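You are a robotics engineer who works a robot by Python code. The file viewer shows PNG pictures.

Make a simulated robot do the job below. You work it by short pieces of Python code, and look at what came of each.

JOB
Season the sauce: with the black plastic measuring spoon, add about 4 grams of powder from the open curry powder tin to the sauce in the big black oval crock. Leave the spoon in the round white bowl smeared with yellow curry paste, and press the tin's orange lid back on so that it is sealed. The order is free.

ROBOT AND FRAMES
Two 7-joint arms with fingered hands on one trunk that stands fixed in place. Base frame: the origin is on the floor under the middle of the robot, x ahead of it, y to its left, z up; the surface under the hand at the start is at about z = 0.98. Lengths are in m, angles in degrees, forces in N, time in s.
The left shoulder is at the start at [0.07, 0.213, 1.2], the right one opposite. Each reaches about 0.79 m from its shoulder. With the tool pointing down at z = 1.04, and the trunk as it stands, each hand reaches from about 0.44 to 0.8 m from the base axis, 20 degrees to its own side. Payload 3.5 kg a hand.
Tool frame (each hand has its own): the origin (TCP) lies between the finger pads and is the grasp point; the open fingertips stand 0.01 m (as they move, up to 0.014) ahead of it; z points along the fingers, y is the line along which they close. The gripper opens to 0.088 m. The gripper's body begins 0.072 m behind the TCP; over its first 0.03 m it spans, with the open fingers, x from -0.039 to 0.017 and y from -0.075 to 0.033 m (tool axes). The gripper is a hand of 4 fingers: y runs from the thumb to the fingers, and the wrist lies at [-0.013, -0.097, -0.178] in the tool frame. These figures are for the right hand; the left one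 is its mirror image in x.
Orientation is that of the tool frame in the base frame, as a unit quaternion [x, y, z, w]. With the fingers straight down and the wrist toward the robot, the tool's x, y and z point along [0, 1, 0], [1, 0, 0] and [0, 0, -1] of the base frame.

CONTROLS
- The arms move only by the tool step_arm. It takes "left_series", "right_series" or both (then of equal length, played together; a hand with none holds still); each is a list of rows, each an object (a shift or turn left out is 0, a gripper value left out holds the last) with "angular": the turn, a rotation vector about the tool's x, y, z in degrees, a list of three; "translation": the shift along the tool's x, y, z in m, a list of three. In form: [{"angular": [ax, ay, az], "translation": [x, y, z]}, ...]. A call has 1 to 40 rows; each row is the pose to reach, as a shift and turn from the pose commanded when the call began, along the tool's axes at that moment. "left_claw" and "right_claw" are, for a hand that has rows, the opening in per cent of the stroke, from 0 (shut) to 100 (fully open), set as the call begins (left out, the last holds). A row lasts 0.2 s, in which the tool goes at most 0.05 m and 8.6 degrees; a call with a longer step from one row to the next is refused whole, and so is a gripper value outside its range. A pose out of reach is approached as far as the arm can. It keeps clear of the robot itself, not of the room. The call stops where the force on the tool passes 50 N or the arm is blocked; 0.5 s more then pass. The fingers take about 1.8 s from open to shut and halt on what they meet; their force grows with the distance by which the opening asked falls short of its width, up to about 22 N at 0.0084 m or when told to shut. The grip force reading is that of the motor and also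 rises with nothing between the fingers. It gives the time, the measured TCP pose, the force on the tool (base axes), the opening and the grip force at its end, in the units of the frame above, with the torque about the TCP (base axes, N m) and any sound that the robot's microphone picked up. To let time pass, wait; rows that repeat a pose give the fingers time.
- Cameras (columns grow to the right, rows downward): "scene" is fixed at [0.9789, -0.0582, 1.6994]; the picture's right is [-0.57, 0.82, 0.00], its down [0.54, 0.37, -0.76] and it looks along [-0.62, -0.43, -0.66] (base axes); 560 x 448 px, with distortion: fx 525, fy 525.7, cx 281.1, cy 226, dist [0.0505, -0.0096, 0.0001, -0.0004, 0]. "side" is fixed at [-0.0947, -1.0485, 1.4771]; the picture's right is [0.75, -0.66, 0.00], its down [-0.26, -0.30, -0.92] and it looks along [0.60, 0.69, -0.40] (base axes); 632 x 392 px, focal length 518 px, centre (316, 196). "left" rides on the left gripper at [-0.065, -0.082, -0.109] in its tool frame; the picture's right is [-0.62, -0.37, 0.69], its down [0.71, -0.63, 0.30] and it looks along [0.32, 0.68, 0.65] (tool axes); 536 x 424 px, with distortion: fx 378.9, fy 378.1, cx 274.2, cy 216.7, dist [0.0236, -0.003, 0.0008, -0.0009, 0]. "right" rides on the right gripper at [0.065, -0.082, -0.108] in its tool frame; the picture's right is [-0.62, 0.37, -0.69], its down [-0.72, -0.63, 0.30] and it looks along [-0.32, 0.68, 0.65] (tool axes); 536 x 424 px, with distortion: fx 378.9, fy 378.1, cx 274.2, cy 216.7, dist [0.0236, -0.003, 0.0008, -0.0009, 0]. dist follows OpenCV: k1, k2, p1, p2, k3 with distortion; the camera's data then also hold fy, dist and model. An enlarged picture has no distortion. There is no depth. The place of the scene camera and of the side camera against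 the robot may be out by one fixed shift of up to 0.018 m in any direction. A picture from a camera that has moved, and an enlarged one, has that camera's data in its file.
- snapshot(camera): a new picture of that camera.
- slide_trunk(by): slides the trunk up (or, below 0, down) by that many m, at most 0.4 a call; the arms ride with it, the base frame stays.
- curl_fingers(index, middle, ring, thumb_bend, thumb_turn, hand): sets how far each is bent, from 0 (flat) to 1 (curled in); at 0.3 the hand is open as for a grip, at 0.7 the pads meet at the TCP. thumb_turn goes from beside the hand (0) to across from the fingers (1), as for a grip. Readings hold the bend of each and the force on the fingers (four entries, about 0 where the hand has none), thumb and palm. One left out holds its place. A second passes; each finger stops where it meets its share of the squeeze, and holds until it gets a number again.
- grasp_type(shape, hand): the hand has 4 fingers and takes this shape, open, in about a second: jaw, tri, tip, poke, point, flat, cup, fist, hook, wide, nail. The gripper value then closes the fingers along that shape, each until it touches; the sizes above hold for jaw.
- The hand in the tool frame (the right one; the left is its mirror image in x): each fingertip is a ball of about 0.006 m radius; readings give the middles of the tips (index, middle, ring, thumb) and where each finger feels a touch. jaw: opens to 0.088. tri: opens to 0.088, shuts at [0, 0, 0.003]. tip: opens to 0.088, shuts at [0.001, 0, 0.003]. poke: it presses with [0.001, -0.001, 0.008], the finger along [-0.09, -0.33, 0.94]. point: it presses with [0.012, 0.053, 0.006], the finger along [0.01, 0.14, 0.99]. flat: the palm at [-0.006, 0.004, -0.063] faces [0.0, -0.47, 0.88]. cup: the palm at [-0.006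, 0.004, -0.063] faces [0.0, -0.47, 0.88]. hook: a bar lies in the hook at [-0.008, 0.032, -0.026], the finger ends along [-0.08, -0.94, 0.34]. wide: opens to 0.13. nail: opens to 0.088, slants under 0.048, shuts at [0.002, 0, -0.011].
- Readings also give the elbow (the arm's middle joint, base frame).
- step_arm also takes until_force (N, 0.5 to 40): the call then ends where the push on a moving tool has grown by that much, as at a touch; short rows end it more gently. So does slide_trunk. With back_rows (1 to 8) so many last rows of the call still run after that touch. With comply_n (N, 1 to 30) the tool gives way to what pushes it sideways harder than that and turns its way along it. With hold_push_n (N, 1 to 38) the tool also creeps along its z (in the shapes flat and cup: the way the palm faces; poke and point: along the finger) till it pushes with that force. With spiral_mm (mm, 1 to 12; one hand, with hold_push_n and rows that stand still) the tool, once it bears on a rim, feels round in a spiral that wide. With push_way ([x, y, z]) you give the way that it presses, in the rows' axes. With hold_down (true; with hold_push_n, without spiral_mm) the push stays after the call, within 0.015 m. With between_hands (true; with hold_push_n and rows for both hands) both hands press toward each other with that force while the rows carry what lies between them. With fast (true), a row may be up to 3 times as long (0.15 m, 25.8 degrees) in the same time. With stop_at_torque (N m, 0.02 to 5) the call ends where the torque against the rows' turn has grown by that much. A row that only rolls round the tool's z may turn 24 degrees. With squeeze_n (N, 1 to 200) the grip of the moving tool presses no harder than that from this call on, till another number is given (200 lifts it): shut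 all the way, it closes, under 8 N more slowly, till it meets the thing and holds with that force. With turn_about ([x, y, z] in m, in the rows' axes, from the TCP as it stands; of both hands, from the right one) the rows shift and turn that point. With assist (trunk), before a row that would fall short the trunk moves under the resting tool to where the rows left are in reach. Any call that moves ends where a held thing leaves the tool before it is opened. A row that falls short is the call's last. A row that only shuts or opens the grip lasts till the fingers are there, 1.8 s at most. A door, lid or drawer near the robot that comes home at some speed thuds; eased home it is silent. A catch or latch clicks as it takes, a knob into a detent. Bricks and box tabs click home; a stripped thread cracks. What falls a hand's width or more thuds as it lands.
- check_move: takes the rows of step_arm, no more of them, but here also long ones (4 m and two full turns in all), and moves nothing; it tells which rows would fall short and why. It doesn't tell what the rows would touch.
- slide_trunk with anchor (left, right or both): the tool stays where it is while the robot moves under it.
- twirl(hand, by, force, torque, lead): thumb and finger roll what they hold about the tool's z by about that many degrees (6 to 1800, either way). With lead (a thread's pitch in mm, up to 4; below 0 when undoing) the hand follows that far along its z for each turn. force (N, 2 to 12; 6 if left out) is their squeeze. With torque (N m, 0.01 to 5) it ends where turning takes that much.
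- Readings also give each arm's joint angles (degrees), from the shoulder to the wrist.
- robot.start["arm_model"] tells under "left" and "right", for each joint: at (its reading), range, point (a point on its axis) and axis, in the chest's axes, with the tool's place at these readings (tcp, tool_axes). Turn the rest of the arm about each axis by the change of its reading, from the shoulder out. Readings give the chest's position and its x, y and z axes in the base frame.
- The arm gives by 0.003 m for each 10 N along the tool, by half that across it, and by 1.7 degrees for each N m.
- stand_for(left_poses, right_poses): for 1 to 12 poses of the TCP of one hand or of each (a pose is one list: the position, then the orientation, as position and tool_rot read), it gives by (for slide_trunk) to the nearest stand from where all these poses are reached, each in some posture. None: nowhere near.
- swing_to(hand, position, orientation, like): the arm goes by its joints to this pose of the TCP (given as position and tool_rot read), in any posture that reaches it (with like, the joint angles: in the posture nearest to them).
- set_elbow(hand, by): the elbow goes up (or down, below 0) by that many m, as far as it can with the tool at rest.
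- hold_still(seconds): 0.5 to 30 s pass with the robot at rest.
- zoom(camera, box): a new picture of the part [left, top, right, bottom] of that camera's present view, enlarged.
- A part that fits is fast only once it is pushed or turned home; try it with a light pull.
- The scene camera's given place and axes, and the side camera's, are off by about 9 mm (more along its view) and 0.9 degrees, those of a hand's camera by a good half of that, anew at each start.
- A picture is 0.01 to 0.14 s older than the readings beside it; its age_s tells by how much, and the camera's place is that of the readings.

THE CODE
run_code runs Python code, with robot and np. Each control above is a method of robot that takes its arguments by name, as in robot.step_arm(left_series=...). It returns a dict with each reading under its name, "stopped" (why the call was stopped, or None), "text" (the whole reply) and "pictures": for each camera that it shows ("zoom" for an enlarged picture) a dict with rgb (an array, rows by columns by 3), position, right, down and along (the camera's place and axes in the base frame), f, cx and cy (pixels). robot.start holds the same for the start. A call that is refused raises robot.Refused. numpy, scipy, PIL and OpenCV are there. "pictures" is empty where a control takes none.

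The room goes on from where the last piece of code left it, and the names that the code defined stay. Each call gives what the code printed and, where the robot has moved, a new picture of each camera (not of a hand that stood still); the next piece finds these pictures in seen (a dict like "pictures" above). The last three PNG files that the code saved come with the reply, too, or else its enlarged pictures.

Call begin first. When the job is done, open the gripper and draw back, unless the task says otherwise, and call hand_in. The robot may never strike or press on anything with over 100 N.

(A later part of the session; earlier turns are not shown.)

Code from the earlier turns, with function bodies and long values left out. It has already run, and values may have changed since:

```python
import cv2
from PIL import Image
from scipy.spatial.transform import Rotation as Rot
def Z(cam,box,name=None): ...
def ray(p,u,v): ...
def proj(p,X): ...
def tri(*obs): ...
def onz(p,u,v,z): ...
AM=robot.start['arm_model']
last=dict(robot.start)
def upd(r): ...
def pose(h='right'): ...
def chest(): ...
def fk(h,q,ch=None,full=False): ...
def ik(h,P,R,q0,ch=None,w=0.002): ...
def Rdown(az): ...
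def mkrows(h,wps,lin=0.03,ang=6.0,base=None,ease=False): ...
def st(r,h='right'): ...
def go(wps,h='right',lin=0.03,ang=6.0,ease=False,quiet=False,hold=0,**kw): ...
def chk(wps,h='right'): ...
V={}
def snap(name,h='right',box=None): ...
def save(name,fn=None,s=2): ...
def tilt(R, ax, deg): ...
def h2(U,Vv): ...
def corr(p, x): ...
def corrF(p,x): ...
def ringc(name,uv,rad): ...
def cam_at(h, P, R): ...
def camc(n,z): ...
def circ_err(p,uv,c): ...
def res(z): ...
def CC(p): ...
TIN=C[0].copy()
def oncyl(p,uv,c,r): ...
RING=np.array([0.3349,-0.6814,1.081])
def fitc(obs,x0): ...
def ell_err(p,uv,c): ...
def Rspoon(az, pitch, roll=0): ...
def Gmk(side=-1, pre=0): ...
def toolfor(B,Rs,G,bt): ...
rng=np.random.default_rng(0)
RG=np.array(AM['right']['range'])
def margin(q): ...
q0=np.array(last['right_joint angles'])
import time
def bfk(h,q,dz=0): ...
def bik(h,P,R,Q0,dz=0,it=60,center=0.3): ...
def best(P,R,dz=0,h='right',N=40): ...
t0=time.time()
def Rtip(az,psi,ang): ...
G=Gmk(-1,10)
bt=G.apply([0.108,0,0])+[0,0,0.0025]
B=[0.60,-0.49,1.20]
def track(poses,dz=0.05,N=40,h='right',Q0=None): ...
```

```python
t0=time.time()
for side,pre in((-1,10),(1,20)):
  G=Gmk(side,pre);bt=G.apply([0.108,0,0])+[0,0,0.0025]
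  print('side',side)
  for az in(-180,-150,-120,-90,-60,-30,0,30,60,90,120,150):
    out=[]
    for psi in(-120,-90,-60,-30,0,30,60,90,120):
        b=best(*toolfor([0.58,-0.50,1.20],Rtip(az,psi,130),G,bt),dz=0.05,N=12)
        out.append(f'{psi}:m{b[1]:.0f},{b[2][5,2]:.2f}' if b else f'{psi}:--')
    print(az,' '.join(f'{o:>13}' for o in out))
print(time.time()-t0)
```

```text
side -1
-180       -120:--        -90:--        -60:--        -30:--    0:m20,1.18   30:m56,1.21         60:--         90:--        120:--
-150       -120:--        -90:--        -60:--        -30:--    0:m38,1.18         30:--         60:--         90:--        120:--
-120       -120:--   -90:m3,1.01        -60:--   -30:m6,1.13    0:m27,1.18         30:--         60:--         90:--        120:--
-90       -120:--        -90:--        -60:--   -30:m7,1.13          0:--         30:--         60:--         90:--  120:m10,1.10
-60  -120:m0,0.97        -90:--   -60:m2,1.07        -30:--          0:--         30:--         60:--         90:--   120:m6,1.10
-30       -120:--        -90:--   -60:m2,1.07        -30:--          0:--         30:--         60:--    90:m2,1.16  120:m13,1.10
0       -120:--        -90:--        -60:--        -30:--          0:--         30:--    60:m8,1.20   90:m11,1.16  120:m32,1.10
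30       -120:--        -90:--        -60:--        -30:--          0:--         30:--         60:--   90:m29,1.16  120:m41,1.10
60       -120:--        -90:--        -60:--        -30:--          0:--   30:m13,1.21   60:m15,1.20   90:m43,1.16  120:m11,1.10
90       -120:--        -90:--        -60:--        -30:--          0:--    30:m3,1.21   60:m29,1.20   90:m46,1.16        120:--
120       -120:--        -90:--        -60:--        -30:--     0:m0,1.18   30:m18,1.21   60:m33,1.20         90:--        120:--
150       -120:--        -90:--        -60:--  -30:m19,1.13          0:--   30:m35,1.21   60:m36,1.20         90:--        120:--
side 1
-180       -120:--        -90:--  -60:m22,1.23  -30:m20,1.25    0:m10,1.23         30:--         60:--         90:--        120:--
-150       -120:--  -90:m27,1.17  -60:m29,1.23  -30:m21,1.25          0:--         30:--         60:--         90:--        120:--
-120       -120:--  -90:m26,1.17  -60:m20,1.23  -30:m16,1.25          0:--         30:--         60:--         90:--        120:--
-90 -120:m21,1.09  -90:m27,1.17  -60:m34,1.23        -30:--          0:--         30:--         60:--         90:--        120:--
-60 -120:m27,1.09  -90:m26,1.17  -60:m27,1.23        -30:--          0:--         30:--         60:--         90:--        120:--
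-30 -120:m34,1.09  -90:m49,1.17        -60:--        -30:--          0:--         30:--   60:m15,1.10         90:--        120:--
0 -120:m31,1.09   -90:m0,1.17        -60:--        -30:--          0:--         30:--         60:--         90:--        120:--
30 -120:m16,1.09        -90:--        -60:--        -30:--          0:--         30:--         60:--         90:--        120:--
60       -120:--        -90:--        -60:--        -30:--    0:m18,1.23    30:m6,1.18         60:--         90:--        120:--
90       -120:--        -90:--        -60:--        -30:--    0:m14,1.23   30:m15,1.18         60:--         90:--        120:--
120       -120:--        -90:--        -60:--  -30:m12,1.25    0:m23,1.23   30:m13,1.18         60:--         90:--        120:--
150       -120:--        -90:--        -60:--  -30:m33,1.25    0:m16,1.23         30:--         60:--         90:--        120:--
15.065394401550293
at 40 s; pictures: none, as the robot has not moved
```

```python
qg=np.array([143.,42,-75,78,-57,-12,-20])
for pre in(0,12):
  G=Gmk(-1,pre);bt=G.apply([0.108,0,0])+[0,0,0.0025]
  for dz in(-0.1,0,0.07):
    out=[]
    for az in(-90,-108,-130,-150,-170,-200,-230,-260):
        ps=[toolfor([0.3054,-0.7733,1.08],Rspoon(-107.8,0),G,bt)]
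        for s_ in np.linspace(0.2,1,5):
            ps.append(toolfor(np.array([0.3054,-0.7733,1.13])*(1-s_)+s_*np.array([TIN[0],TIN[1],1.11]),Rspoon(-107.8+(az+107.8)*s_,0),G,bt))
        ps+= [toolfor([TIN[0],TIN[1],z],Rspoon(az,th),G,bt) for th,z in((20,1.07),(45,1.0),(62,1.0))]
        ms=[];q=qg[None]
        for P,R in ps:
            q,ep,er,mg,pts=bik('right',P,R,q,dz,it=40);ms.append(mg[0] if ep[0]<.002 and er[0]<1 else -1)
        out.append(f'{az}:{min(ms[:-3]):.0f},{ms[-3]:.0f},{ms[-2]:.0f},{ms[-1]:.0f}')
    print(pre,dz,out)
    out=[]
    for az in(-100,-115,-130,-145,-160):
        ps=[toolfor([0.45,-0.5,1.19],Rspoon(az,0),G,bt)]+[toolfor([0.58,-0.50,1.18],Rspoon(az,a),G,bt) for a in(0,22,45,67,90,112,135)]
        ms=[];q=qg[None]
        for P,R in ps:
            q,ep,er,mg,pts=bik('right',P,R,q,dz,it=40);ms.append(int(mg[0]) if ep[0]<.002 and er[0]<1 else -1)
        out.append(f'{az}:{ms}')
    print('     pour',out)
```

```text
0 -0.1 ['-90:8,2,-1,-1', '-108:6,7,1,-1', '-130:1,14,7,0', '-150:2,9,14,5', '-170:6,7,12,6', '-200:13,9,10,2', '-230:13,17,14,12', '-260:13,27,17,18']
     pour ['-100:[11, 25, 26, 18, -1, -1, -1, -1]', '-115:[12, 30, 27, 25, 26, 32, 42, 33]', '-130:[12, 26, 28, 19, 15, 14, 13, 19]', '-145:[15, -1, 27, 15, 11, 17, 14, 10]', '-160:[20, -1, -1, 14, 20, 20, 25, 26]']
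0 0 ['-90:7,11,6,-1', '-108:8,15,9,0', '-130:9,14,13,4', '-150:13,16,12,7', '-170:15,17,8,4', '-200:20,20,11,1', '-230:22,22,23,12', '-260:22,31,26,23']
     pour ['-100:[12, 24, 25, 30, 31, 9, -1, -1]', '-115:[11, 23, 25, 22, 24, 36, 35, 26]', '-130:[12, 25, 27, 20, 18, 17, 18, 14]', '-145:[13, 29, 32, 21, 20, 20, 14, 16]', '-160:[15, -1, 32, 20, 18, 23, 13, 8]']
0 0.07 ['-90:4,17,13,1', '-108:4,13,14,4', '-130:10,12,17,6', '-150:19,13,14,7', '-170:21,19,11,9', '-200:25,28,14,5', '-230:28,30,25,13', '-260:28,38,32,15']
     pour ['-100:[16, 25, 28, 30, 37, 18, -1, -1]', '-115:[15, 25, 27, 24, 27, 37, 32, 7]', '-130:[16, 26, 29, 22, 21, 21, 27, 10]', '-145:[16, 27, 33, 22, 21, 21, 19, 7]', '-160:[17, -1, 32, 24, 20, 25, 18, 3]']
12 -0.1 ['-90:3,6,0,-1', '-108:-1,12,5,-1', '-130:-1,6,11,3', '-150:4,6,18,9', '-170:6,8,11,10', '-200:20,13,9,6', '-230:19,24,15,11', '-260:-1,27,20,18']
     pour ['-100:[6, 21, 25, 15, -1, -1, -1, -1]', '-115:[6, 25, 28, 26, 26, 29, 38, 40]', '-130:[8, -1, 24, 20, 10, 4, 12, 13]', '-145:[14, -1, -1, 23, 8, 15, 15, 9]', '-160:[23, -1, -1, 26, 11, 27, 40, 34]']
12 0 ['-90:0,13,9,1', '-108:4,11,12,4', '-130:9,13,16,8', '-150:13,14,12,13', '-170:15,17,11,5', '-200:21,21,17,4', '-230:28,27,24,15', '-260:16,38,29,26']
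     pour ['-100:[7, 19, 22, 25, 30, -1, -1, -1]', '-115:[10, 21, 23, 19, 20, 29, 42, 31]', '-130:[10, 22, 29, 18, 15, 16, 16, 24]', '-145:[10, -1, -1, -1, -1, 20, 18, 9]', '-160:[15, -1, 10, 25, 16, 22, 20, 8]']
12 0.07 ['-90:-1,10,16,8', '-108:0,8,18,9', '-130:11,10,17,12', '-150:20,16,13,15', '-170:22,21,12,7', '-200:26,30,18,6', '-230:32,34,30,17', '-260:23,43,37,27']
     pour ['-100:[12, 23, 23, 25, 39, 16, -1, -1]', '-115:[15, 24, 25, 20, 20, 33, 39, 13]', '-130:[15, 24, 30, 19, 15, 19, 22, 13]', '-145:[14, 25, 31, 23, 18, 21, 17, 16]', '-160:[15, -1, 31, 28, 20, 24, 18, 10]']
at 40 s; pictures: none, as the robot has not moved
```

```python
r=upd(robot.slide_trunk(by=0.04));st(r);print(r['chest position'],r['trunk travel left (down, up)'])
SAZ=-107.8
sd=Rspoon(SAZ,0).apply([1,0,0])
G=Gmk(-1,10)
Rg=Rspoon(SAZ,0)*G.inv()
gp=RING-0.012*sd;gp[2]=1.0797
Pg=gp-Rg.apply([0,0,0.0025])
print(Pg)
r=go([(Pg+[0,0,0.03],Rg)],hold=2,right_claw=38)
print(r['right_fingertips'])
P,R=pose();print(P-Pg,np.degrees((R*Rg.inv()).as_rotvec()))
snap('j');save('j')
print(ringc('j',proj(CC('j'),RING)[0],9),proj(CC('j'),RING))
```

```text
t 41.5 stopped None | position=[0.3322, -0.6216, 1.2193] tool_rot=[0.809, 0.588, 0.001, 0.001] force=[0.3, 0.1, 0.8] moment=[0.03, -0.01, -0.03] width=0.0154 grasp_force=0.2 finger forces=[0.0, 0.0, 0.1, 0.1, 0.0, 0.0] joint angles=[154.7, 23.6, -87.5, 83.8, -67.2, -23.6, -10.0] elbow=[0.1842, -0.3563, 1.4743]
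[0.0028, -0.0037, 1.2401] [-0.803, 0.037]
[ 0.3387 -0.6696  1.0822]
t 43.1 stopped None | position=[0.3364, -0.6677, 1.1122] tool_rot=[0.805, 0.587, -0.072, 0.051] force=[-0.6, -0.3, -0.1] mean force=[0.05, -0.09, -0.05] moment=[0.01, 0.0, -0.02] width=0.0323 grasp_force=0.1 finger forces=[0.0, 0.1, 0.0, 0.0, 0.0, 0.0] joint angles=[140.8, 29.9, -81.2, 87.7, -57.0, -5.7, -23.0] elbow=[0.2246, -0.3826, 1.4243]
    ["right joints allow a turn about the tool's z of: [190.0, -50.0]"]
[[0.0078, 0.0232, 0.0024], [-0.0074, 0.0228, 0.0032], [-0.0216, -0.0065, -0.0457], [0.0006, -0.0229, 0.0035]]
[-0.0023  0.0019  0.03  ] [-0.0729  0.1689 -0.0136]
(np.float64(234.4702096868553), np.float64(323.25522677587213)) [[233.031  324.7466]]
at 43 s; pictures: scene, right, left, side, v_j.png
```

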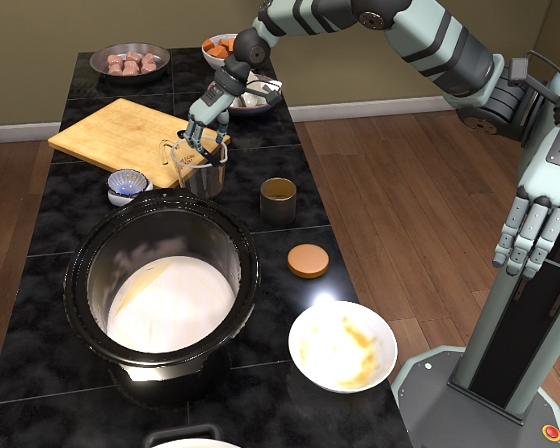

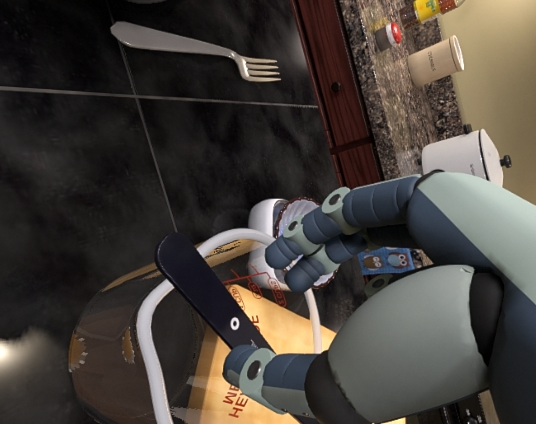

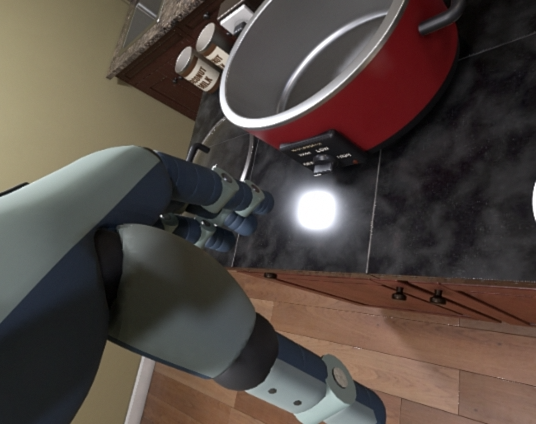

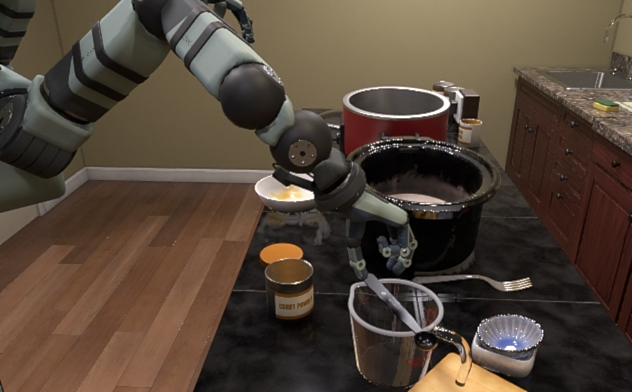

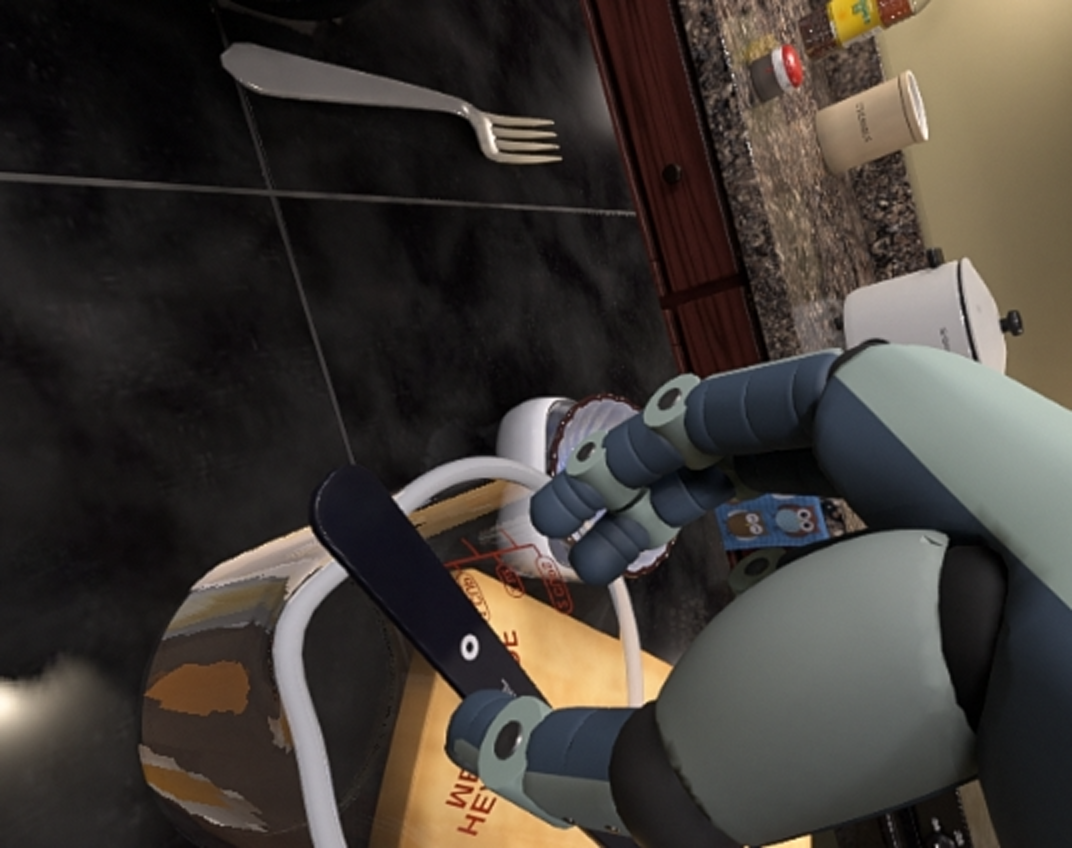

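```python
r=go([(Pg+[0,0,0.010],Rg)],lin=0.01,hold=2)
r=go([(Pg+[0,0,0.0005],Rg)],lin=0.004,hold=2,until_force=3)
P,R=pose();print(P-Pg,np.degrees((R*Rg.inv()).as_rotvec()))
T=P+R.apply(np.array(r['right_fingertips']));print(T, Rspoon(SAZ,0).inv().apply(T-RING))
snap('k');save('k')
print(ringc('k',proj(CC('k'),RING)[0],9),proj(CC('k'),RING))
def zoomat(cam,X,w,fn):
    base={'scene':'s0','side':'d0'}[cam];u,v=proj(CC(base),X)[0];H,Wd=V[base]['rgb'].shape[:2];hh=w*H/Wd
    l=int(np.clip(u-w/2,0,Wd-w));t=int(np.clip(v-hh/2,0,H-hh))
    p=dict(robot.zoom(camera=cam,box=[l,t,int(l+w),int(t+hh)])['pictures']['zoom'],h=cam)
    if fn: Image.fromarray(cv2.resize(p['rgb'],None,fx=1.5,fy=1.5,interpolation=cv2.INTER_CUBIC)).save(fn)
    return p
a=zoomat('scene',RING,80,'za.png');b=zoomat('side',RING,105,'zb.png')
```

```text
t 44.1 stopped None | position=[0.3396, -0.6717, 1.0911] tool_rot=[0.805, 0.587, -0.071, 0.051] force=[-0.1, -0.2, -0.4] mean force=[0.46, -0.38, -0.06] moment=[0.02, 0.04, 0.03] width=0.0323 grasp_force=0.1 finger forces=[0.0, 0.0, 0.0, 0.0, 0.0, 0.0] joint angles=[138.7, 31.6, -79.0, 87.4, -55.7, -3.6, -23.6] elbow=[0.231, -0.3905, 1.4149]
    ["right joints allow a turn about the tool's z of: [180.0, -50.0]"]
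t 45.3 stopped None | position=[0.3381, -0.6683, 1.0836] tool_rot=[0.805, 0.587, -0.071, 0.051] force=[-0.1, 0.1, -0.5] mean force=[-0.03, 0.47, -0.56] moment=[-0.02, -0.02, 0.01] width=0.0323 grasp_force=0.1 finger forces=[0.0, 0.1, 0.0, 0.0, 0.1, 0.0] joint angles=[138.0, 31.7, -78.3, 88.5, -55.4, -2.4, -24.4] elbow=[0.232, -0.3904, 1.4133]
    ["right joints allow a turn about the tool's z of: [190.0, -50.0]"]
[-0.0006  0.0013  0.0014] [-0.0056  0.0766 -0.0077]
[[ 0.3624 -0.6685  1.0798]
 [ 0.3574 -0.6827  1.0817]
 [ 0.3279 -0.679   1.1324]
 [ 0.3163 -0.6613  1.0801]] [[-0.0207  0.0222 -0.0012]
 [-0.0056  0.0218  0.0007]
 [-0.0001 -0.0074  0.0514]
 [-0.0134 -0.0239 -0.0009]]
(np.float64(283.5506732325494), np.float64(327.9163194324874)) [[286.0215 327.0439]]
at 45 s; pictures: scene, right, side, v_k.png, za.png, zb.png
```

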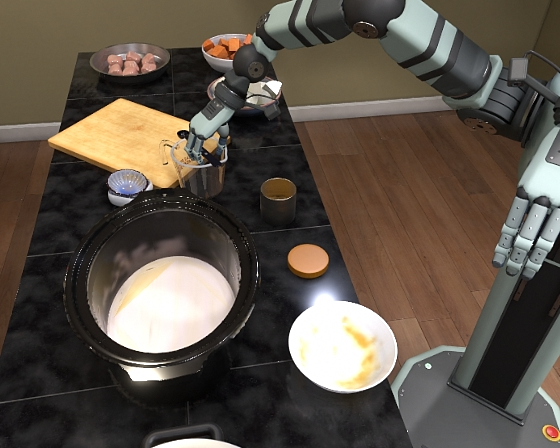

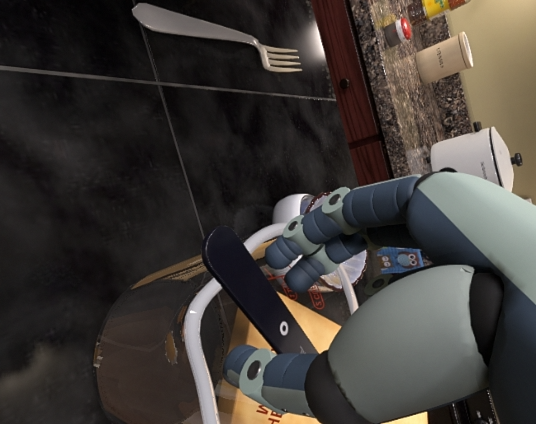

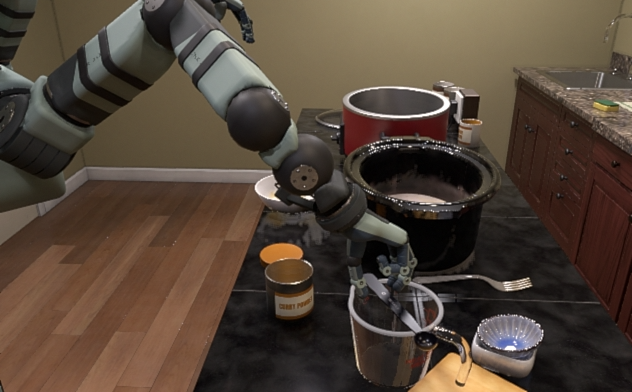

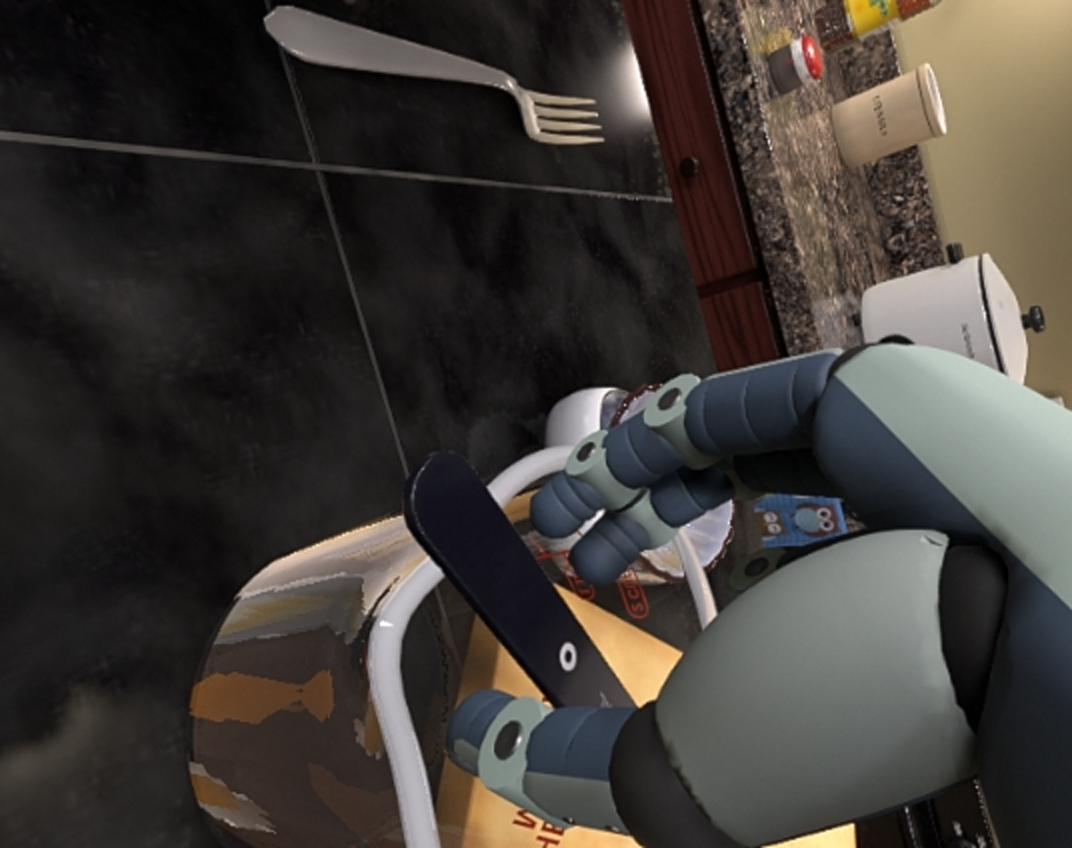

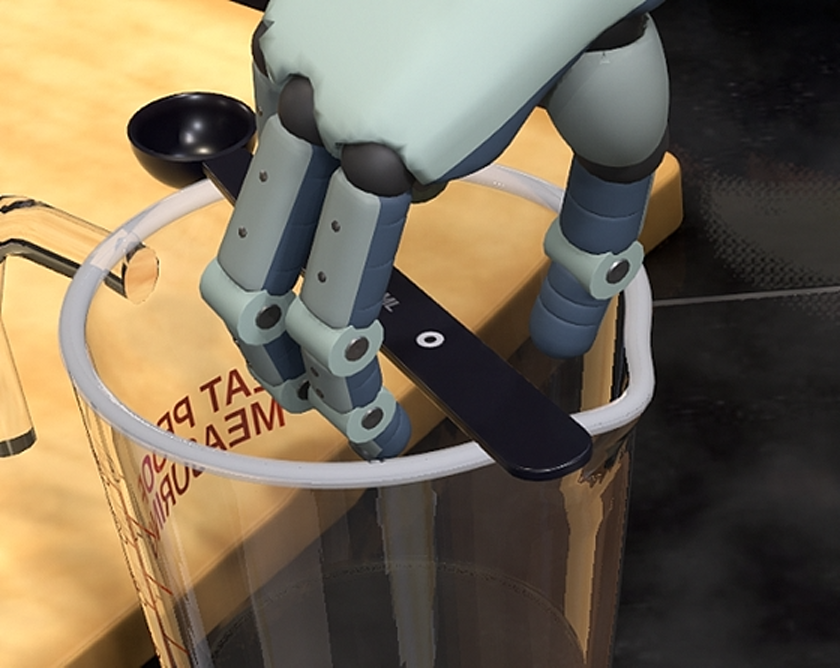

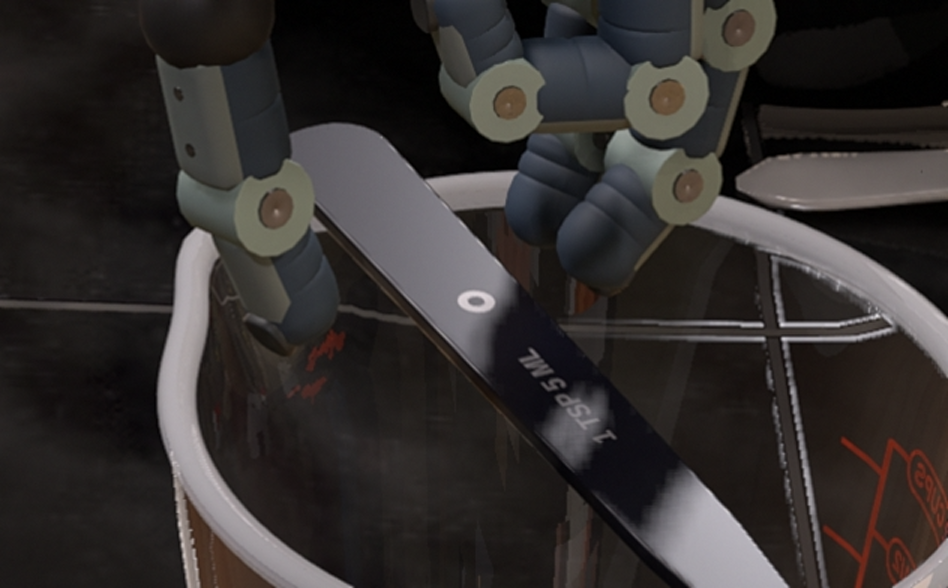

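```python
def h15(U,Vv): return ((U+.5)/1.5-.5,(Vv+.5)/1.5-.5)
rg_,e=tri((CC(a),*h15(430,339)),(CC(b),*h15(476,301)));print(rg_,e)
for nm,ua,ub in(('thumb',(560,328),(303,308)),('index',(383,432),(543,208))):
    X,e=tri((CC(a),*h15(*ua)),(CC(b),*h15(*ub)));print(nm,X,e,Rspoon(SAZ,0).inv().apply(X-rg_))
print(proj(CC(a),T)*1.5,proj(CC(a),RING)*1.5);print(proj(CC(b),T)*1.5,proj(CC(b),RING)*1.5)
```

```text
[ 0.3349 -0.6813  1.0812] [0.0, 0.0]
thumb [ 0.3158 -0.6646  1.0802] [0.0004, 0.0004] [-0.01   -0.0233 -0.001 ]
index [ 0.3625 -0.6696  1.0792] [0.0003, 0.0003] [-0.0196  0.0228 -0.0019]
[[385.3493 431.1151]
 [346.5575 386.293 ]
 [442.2124 102.6387]
 [568.4925 335.5173]] [[428.83   339.7468]]
[[534.7783 201.4133]
 [586.548  243.4168]
 [448.0313   4.1161]
 [285.9992 296.8853]] [[476.5948 301.9986]]
at 45 s; pictures: none, as the robot has not moved
```

```python
P,R=pose()
d=R.inv().apply([0,0,-0.0004])
r=upd(robot.step_arm(right_series=[{'translation':list(map(float,d))}]*10,right_claw=0,squeeze_n=7));st(r);print(r['text'])
snap('l');save('l')
a=zoomat('scene',RING,80,'za.png');b=zoomat('side',RING,105,'zb.png')
```

```text
t 48.1 stopped None | position=[0.3382, -0.6679, 1.0838] tool_rot=[0.805, 0.587, -0.072, 0.051] force=[0.1, 0.0, 1.1] mean force=[0.09, 0.01, 0.77] moment=[-0.04, -0.02, -0.03] width=0.0135 grasp_force=7.1 finger forces=[3.1, 4.1, 0.1, 0.1, 7.0, 0.0] joint angles=[138.0, 31.6, -78.3, 88.6, -55.4, -2.4, -24.4] elbow=[0.232, -0.3904, 1.4133]
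    ["right joints allow a turn about the tool's z of: [190.0, -50.0]"]
time: 48.1
left_position: [0.5156, -0.0647, 1.3254]
left_tool_rot: [0.707, 0.707, 0.0, -0.001]
left_force: [-0.3, -0.1, 0.1]
left_mean force: [-0.09, 0.05, -0.02]
left_moment: [0.01, -0.02, 0.0]
left_width: 0.0875
left_grasp_force: 0.1
left_shape: jaw
left_bend: [0.3, 0.3, 0.3, 0.3, 0.97]
left_finger forces: [0.1, 0.1, 0.1, 0.0, 0.0, 0.0]
left_fingertips: [[-0.0048, 0.0491, 0.0021], [0.009, 0.05, 0.0032], [0.0232, 0.0499, 0.0], [-0.0001, -0.0503, 0.0017]]
left_joint angles: [158.5, -16.2, 44.8, 66.1, 48.3, -48.2, -1.6]
left_elbow: [0.1902, 0.1117, 1.4918]
right_position: [0.3382, -0.6679, 1.0838]
right_tool_rot: [0.805, 0.587, -0.072, 0.051]
right_force: [0.1, 0.0, 1.1]
right_mean force: [0.09, 0.01, 0.77]
right_moment: [-0.04, -0.02, -0.03]
right_width: 0.0135
right_grasp_force: 7.1
right_shape: tri
right_bend: [0.62, 0.63, 1.0, 0.65, 1.0]
right_finger forces: [3.1, 4.1, 0.1, 0.1, 7.0, 0.0]
right_fingertips: [[0.0078, 0.0147, 0.0024], [-0.0082, 0.0133, 0.0028], [-0.0212, -0.0044, -0.0544], [-0.0002, -0.0122, 0.0023]]
right_touch: [[0.0079, 0.01, 0.0032], [-0.007, 0.0097, 0.0039], -, [-0.0001, -0.0069, 0.003]]
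right_joint angles: [138.0, 31.6, -78.3, 88.6, -55.4, -2.4, -24.4]
right_elbow: [0.232, -0.3904, 1.4133]
right joints allow a turn about the tool's z of: [190.0, -50.0]
trunk travel left (down, up): [-0.803, 0.037]
chest position: [0.0027, -0.0035, 1.2402]
chest axes: [[1.0, 0.0, -0.0024], [0.0, 1.0, 0.0023], [0.0024, -0.0023, 1.0]]
at 48 s; pictures: scene, right, side, v_l.png, za.png, zb.png
```

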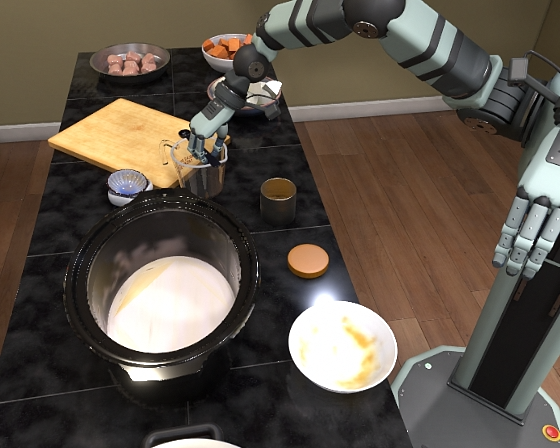

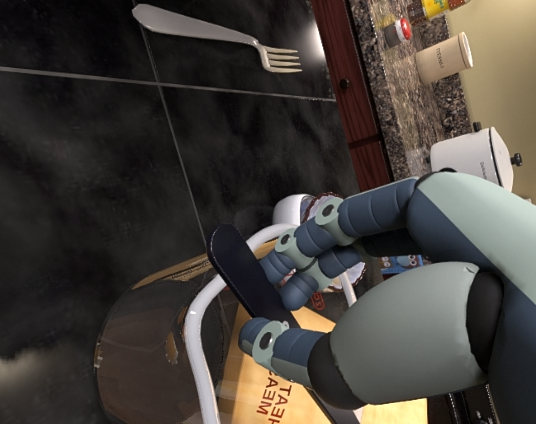

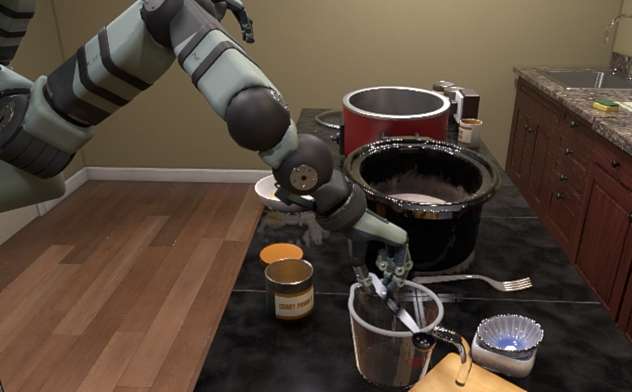

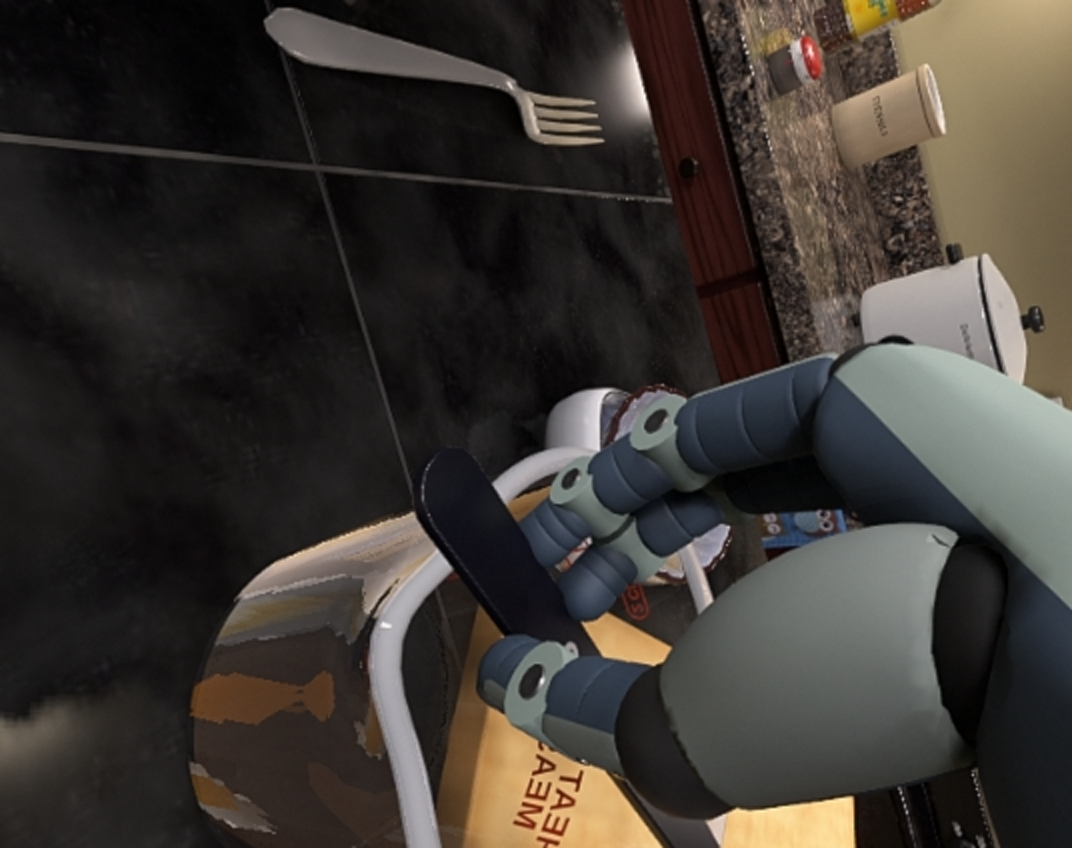

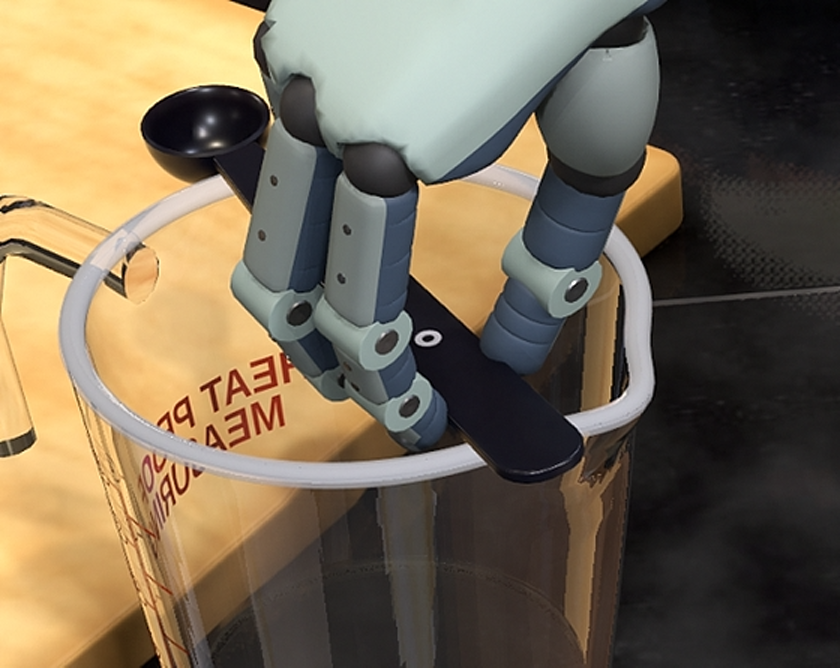

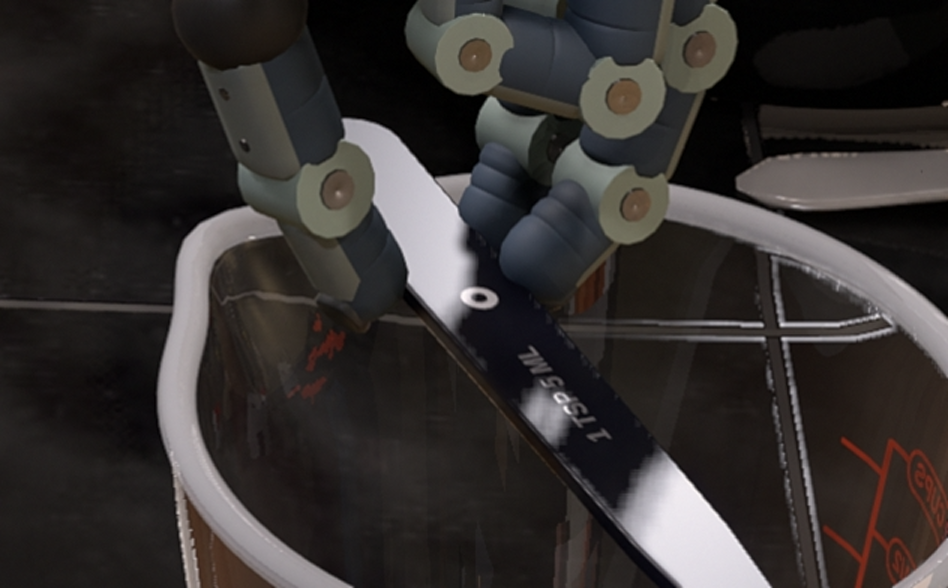

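```python
P,R=pose()
r=go([(P+[0,0,0.004],R)],lin=0.002,hold=4,right_claw=0,squeeze_n=12);print(r['right_fingertips'],r.get('right_touch'))
r=go([(P+[0,0,0.06],R)],lin=0.01,hold=2);print(r['right_fingertips'],r.get('right_touch'))
P,R=pose()
mid=P+0.04*sd
a=zoomat('scene',mid,90,'za.png');b=zoomat('side',mid,125,'zb.png')
```

```text
t 49.6 stopped None | position=[0.3387, -0.6689, 1.0897] tool_rot=[0.805, 0.587, -0.071, 0.051] force=[-0.4, -0.5, 2.5] mean force=[-0.04, -0.29, 2.75] moment=[-0.01, -0.02, -0.01] width=0.0135 grasp_force=12.3 finger forces=[5.1, 6.1, 0.0, 0.0, 9.7, 0.1] joint angles=[138.5, 31.4, -78.7, 88.4, -55.5, -2.9, -24.1] elbow=[0.2313, -0.3895, 1.4147]
    ["right joints allow a turn about the tool's z of: [190.0, -50.0]"]
[[0.0079, 0.0122, 0.0014], [-0.0065, 0.0137, 0.0043], [-0.0213, -0.0038, -0.0558], [0.0, -0.0089, 0.0009]] [[0.0084, 0.0093, 0.0071], [-0.0027, 0.011, 0.0096], None, [0.0007, -0.0054, 0.0033]]
t 51.5 stopped None | position=[0.3392, -0.669, 1.1428] tool_rot=[0.805, 0.587, -0.071, 0.051] force=[-1.3, -0.7, -0.4] mean force=[-0.04, 0.25, -0.16] moment=[0.03, -0.01, 0.02] width=0.0139 grasp_force=11.4 finger forces=[4.0, 6.2, 0.0, 0.1, 9.3, 0.0] joint angles=[143.7, 28.0, -82.9, 85.9, -57.7, -9.8, -20.8] elbow=[0.2167, -0.3779, 1.4385]
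    ["right joints allow a turn about the tool's z of: [180.0, -40.0]"]
[[0.0072, 0.0121, 0.0023], [-0.0082, 0.0124, 0.003], [-0.0213, -0.0038, -0.0558], [0.0, -0.0086, 0.0023]] [[0.0104, 0.0118, 0.008], [-0.0057, 0.0112, 0.0085], None, [-0.0003, -0.006, 0.0026]]
at 52 s; pictures: scene, right, side, za.png, zb.png
```

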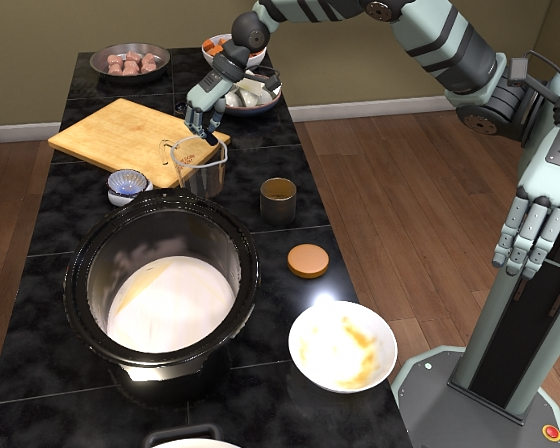

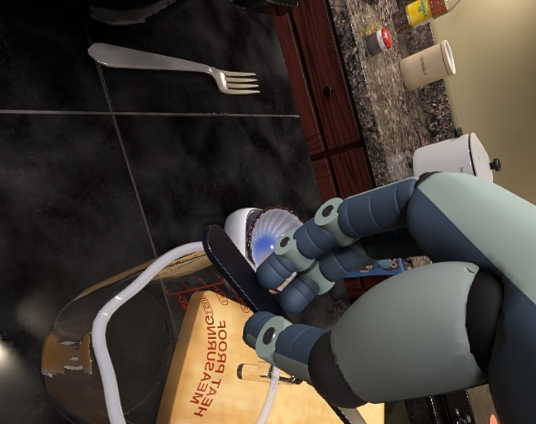

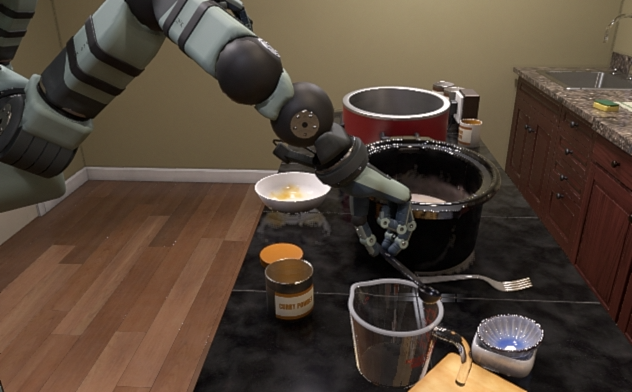

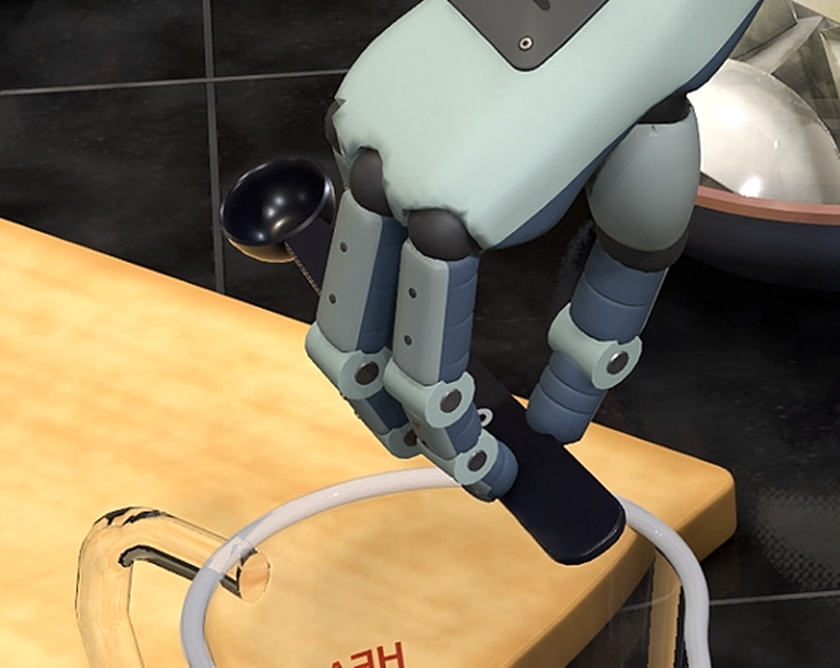

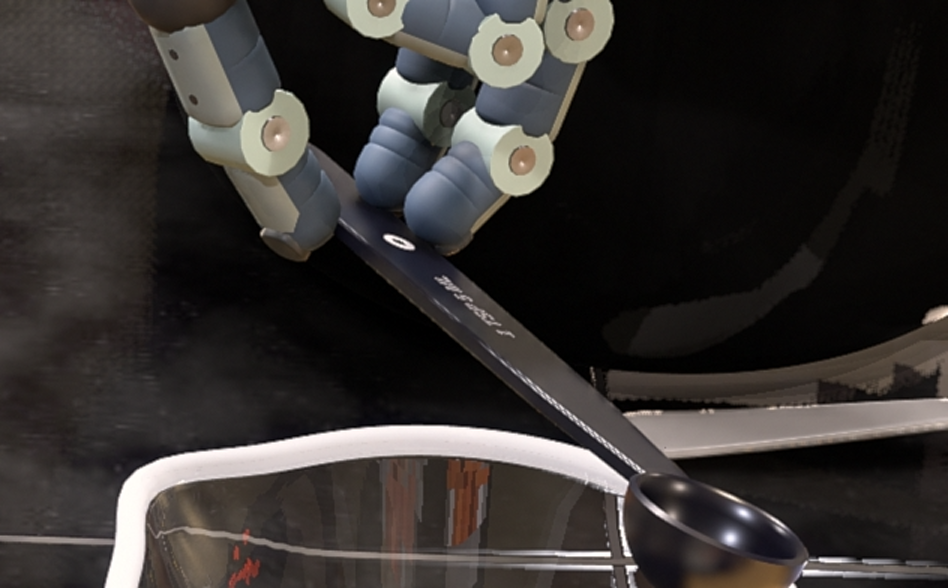

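```python
def fing(r): print('  tips',r['right_fingertips'],'touch',r.get('right_touch'),'bend',r['right_bend'])
r=go([(P+[0,0,-0.044],R)],lin=0.012,hold=1);fing(r)
P,R=pose();mid=P+0.05*sd
b1=zoomat('side',mid,125,'zb1.png')
r=upd(robot.hold_still(seconds=6));st(r);fing(r)
b2=zoomat('side',mid,125,'zb2.png');a=zoomat('scene',mid,90,'za.png')
```

```text
t 52.8 stopped None | position=[0.3378, -0.6697, 1.0988] tool_rot=[0.805, 0.587, -0.071, 0.051] force=[0.0, 0.4, 0.4] moment=[-0.02, -0.01, 0.0] width=0.0124 grasp_force=11.9 finger forces=[3.7, 6.0, 0.0, 0.0, 8.9, 0.0] joint angles=[139.9, 30.7, -79.6, 88.4, -55.7, -4.3, -24.1] elbow=[0.2263, -0.3869, 1.4179]
    ["right joints allow a turn about the tool's z of: [190.0, -50.0]"]
  tips [[0.0072, 0.0121, 0.0023], [-0.0082, 0.0124, 0.003], [-0.0213, -0.0038, -0.0558], [0.0, -0.0092, 0.0016]] touch [[0.0097, 0.0117, 0.0081], [-0.0066, 0.0106, 0.0085], None, [-0.0004, -0.0061, 0.0039]] bend [0.66, 0.65, 1.0, 0.66, 1.0]
t 58.8 stopped None | position=[0.3378, -0.6696, 1.0991] tool_rot=[0.805, 0.587, -0.071, 0.051] force=[0.1, -0.8, 0.1] mean force=[0.12, -0.06, 0.01] moment=[-0.01, 0.01, 0.03] width=0.0117 grasp_force=12.3 finger forces=[2.2, 8.1, 0.0, 0.1, 9.6, 0.1] joint angles=[139.9, 30.7, -79.6, 88.4, -55.7, -4.3, -24.0] elbow=[0.2263, -0.3869, 1.4179]
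  tips [[0.0081, 0.0104, 0.0016], [-0.0066, 0.013, 0.0026], [-0.0213, -0.0038, -0.0558], [0.0, -0.0092, 0.0016]] touch [[0.01, 0.0096, 0.0077], [-0.0026, 0.0111, 0.0084], None, [-0.0004, -0.0059, 0.0038]] bend [0.67, 0.64, 1.0, 0.67, 1.0]
at 59 s; pictures: scene, right, side, zb1.png, zb2.png, za.png
```

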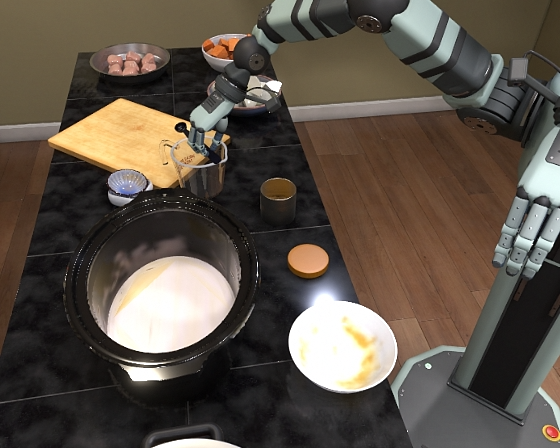

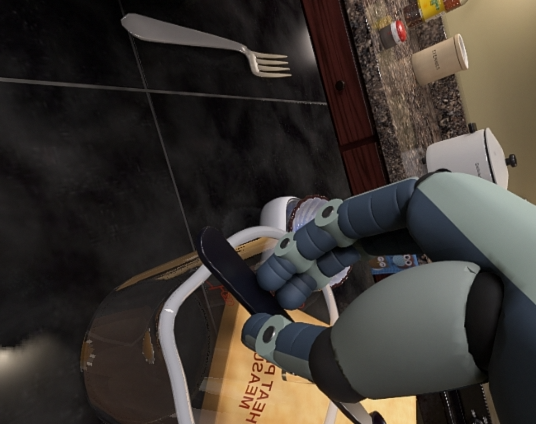

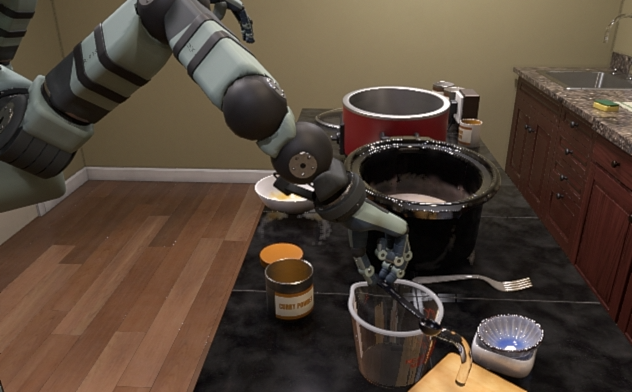

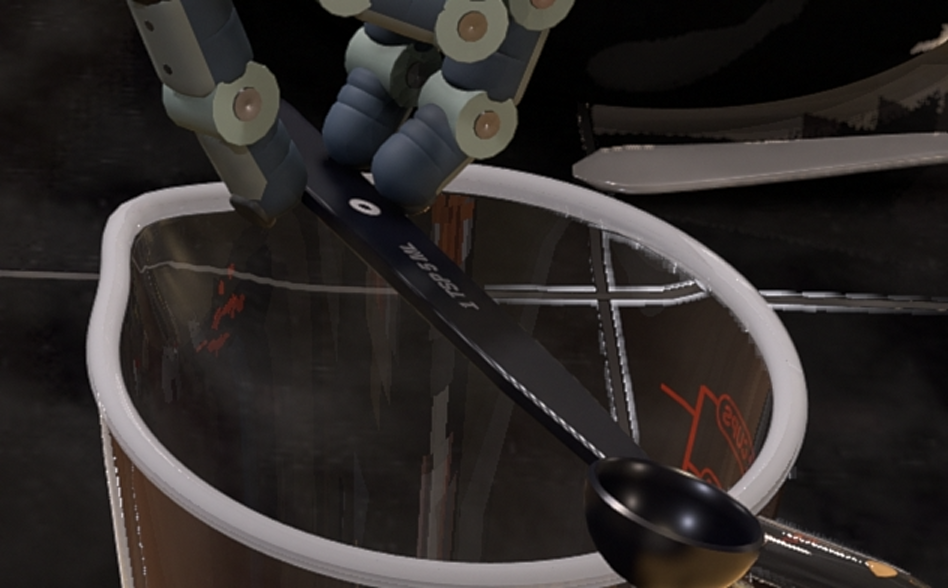

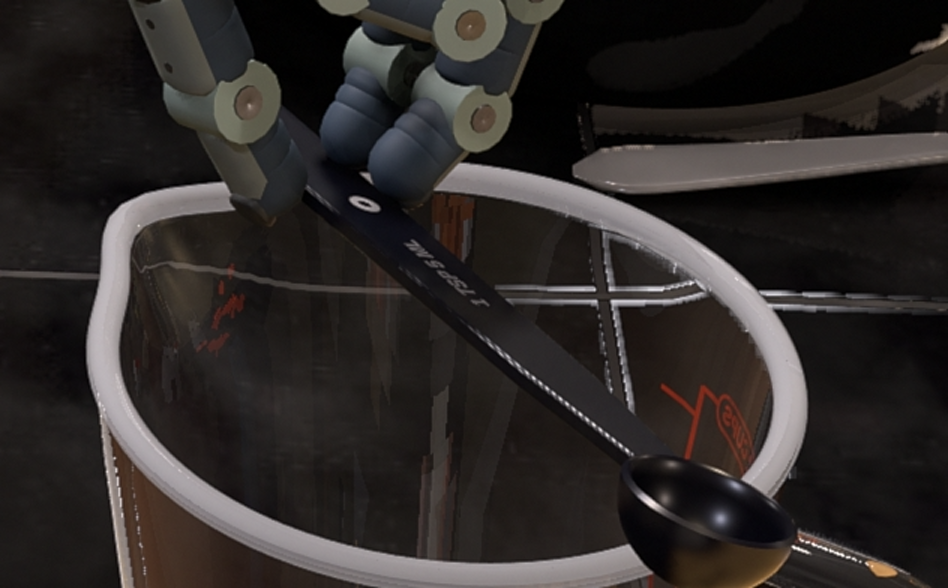

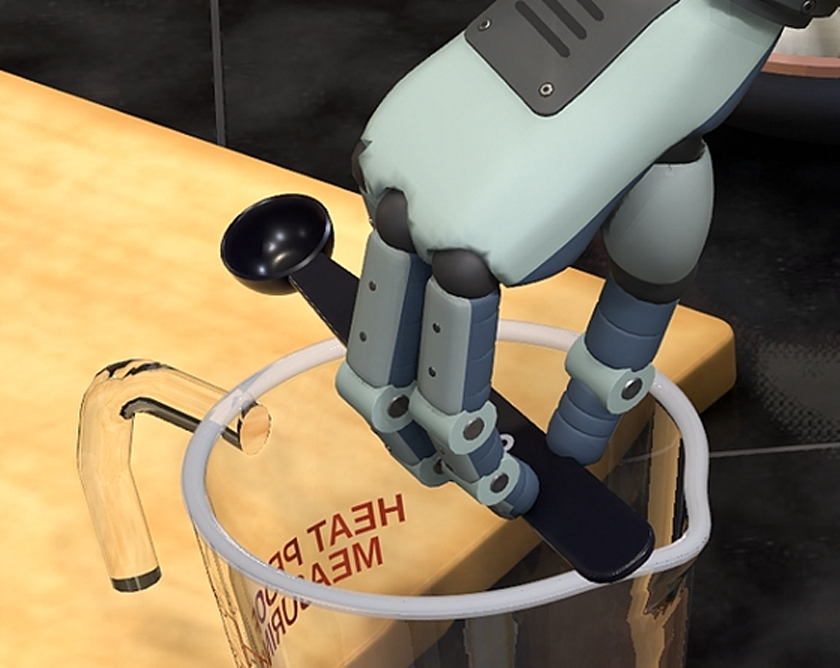

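```python
P,R=pose()
r=go([(P+[0,0,-0.0105],R)],lin=0.0015,hold=1,until_force=2.0);fing(r)
b1=zoomat('side',mid,125,'zb1.png')
```

```text
t 61.0 stopped stopped in row 8 (right hand): the force on the tool changed by as much as was asked; the commanded pose now lies on the row's line, as far along as the tool got | position=[0.3403, -0.6691, 1.0899] tool_rot=[0.805, 0.587, -0.071, 0.051] force=[-0.5, -1.4, 1.6] moment=[0.08, -0.02, 0.04] width=0.0115 grasp_force=12.0 finger forces=[3.7, 8.1, 0.0, 0.0, 9.7, 0.0] joint angles=[138.9, 31.4, -78.4, 88.4, -55.1, -3.4, -24.3] elbow=[0.2294, -0.3931, 1.4135]
    ["right joints allow a turn about the tool's z of: [190.0, -50.0]", "stopped in row 8 (right hand): the force on the tool changed by as much as was asked; the commanded pose now lies on the row's line, as far along as the tool got"]
  tips [[0.0081, 0.0104, 0.0016], [-0.0066, 0.013, 0.0026], [-0.0213, -0.0038, -0.0558], [0.0, -0.0092, 0.0016]] touch [[0.0085, 0.0099, 0.0067], [-0.0028, 0.0115, 0.0089], None, [-0.0004, -0.0058, 0.004]] bend [0.67, 0.64, 1.0, 0.67, 1.0]
at 61 s; pictures: scene, right, side, zb1.png
```

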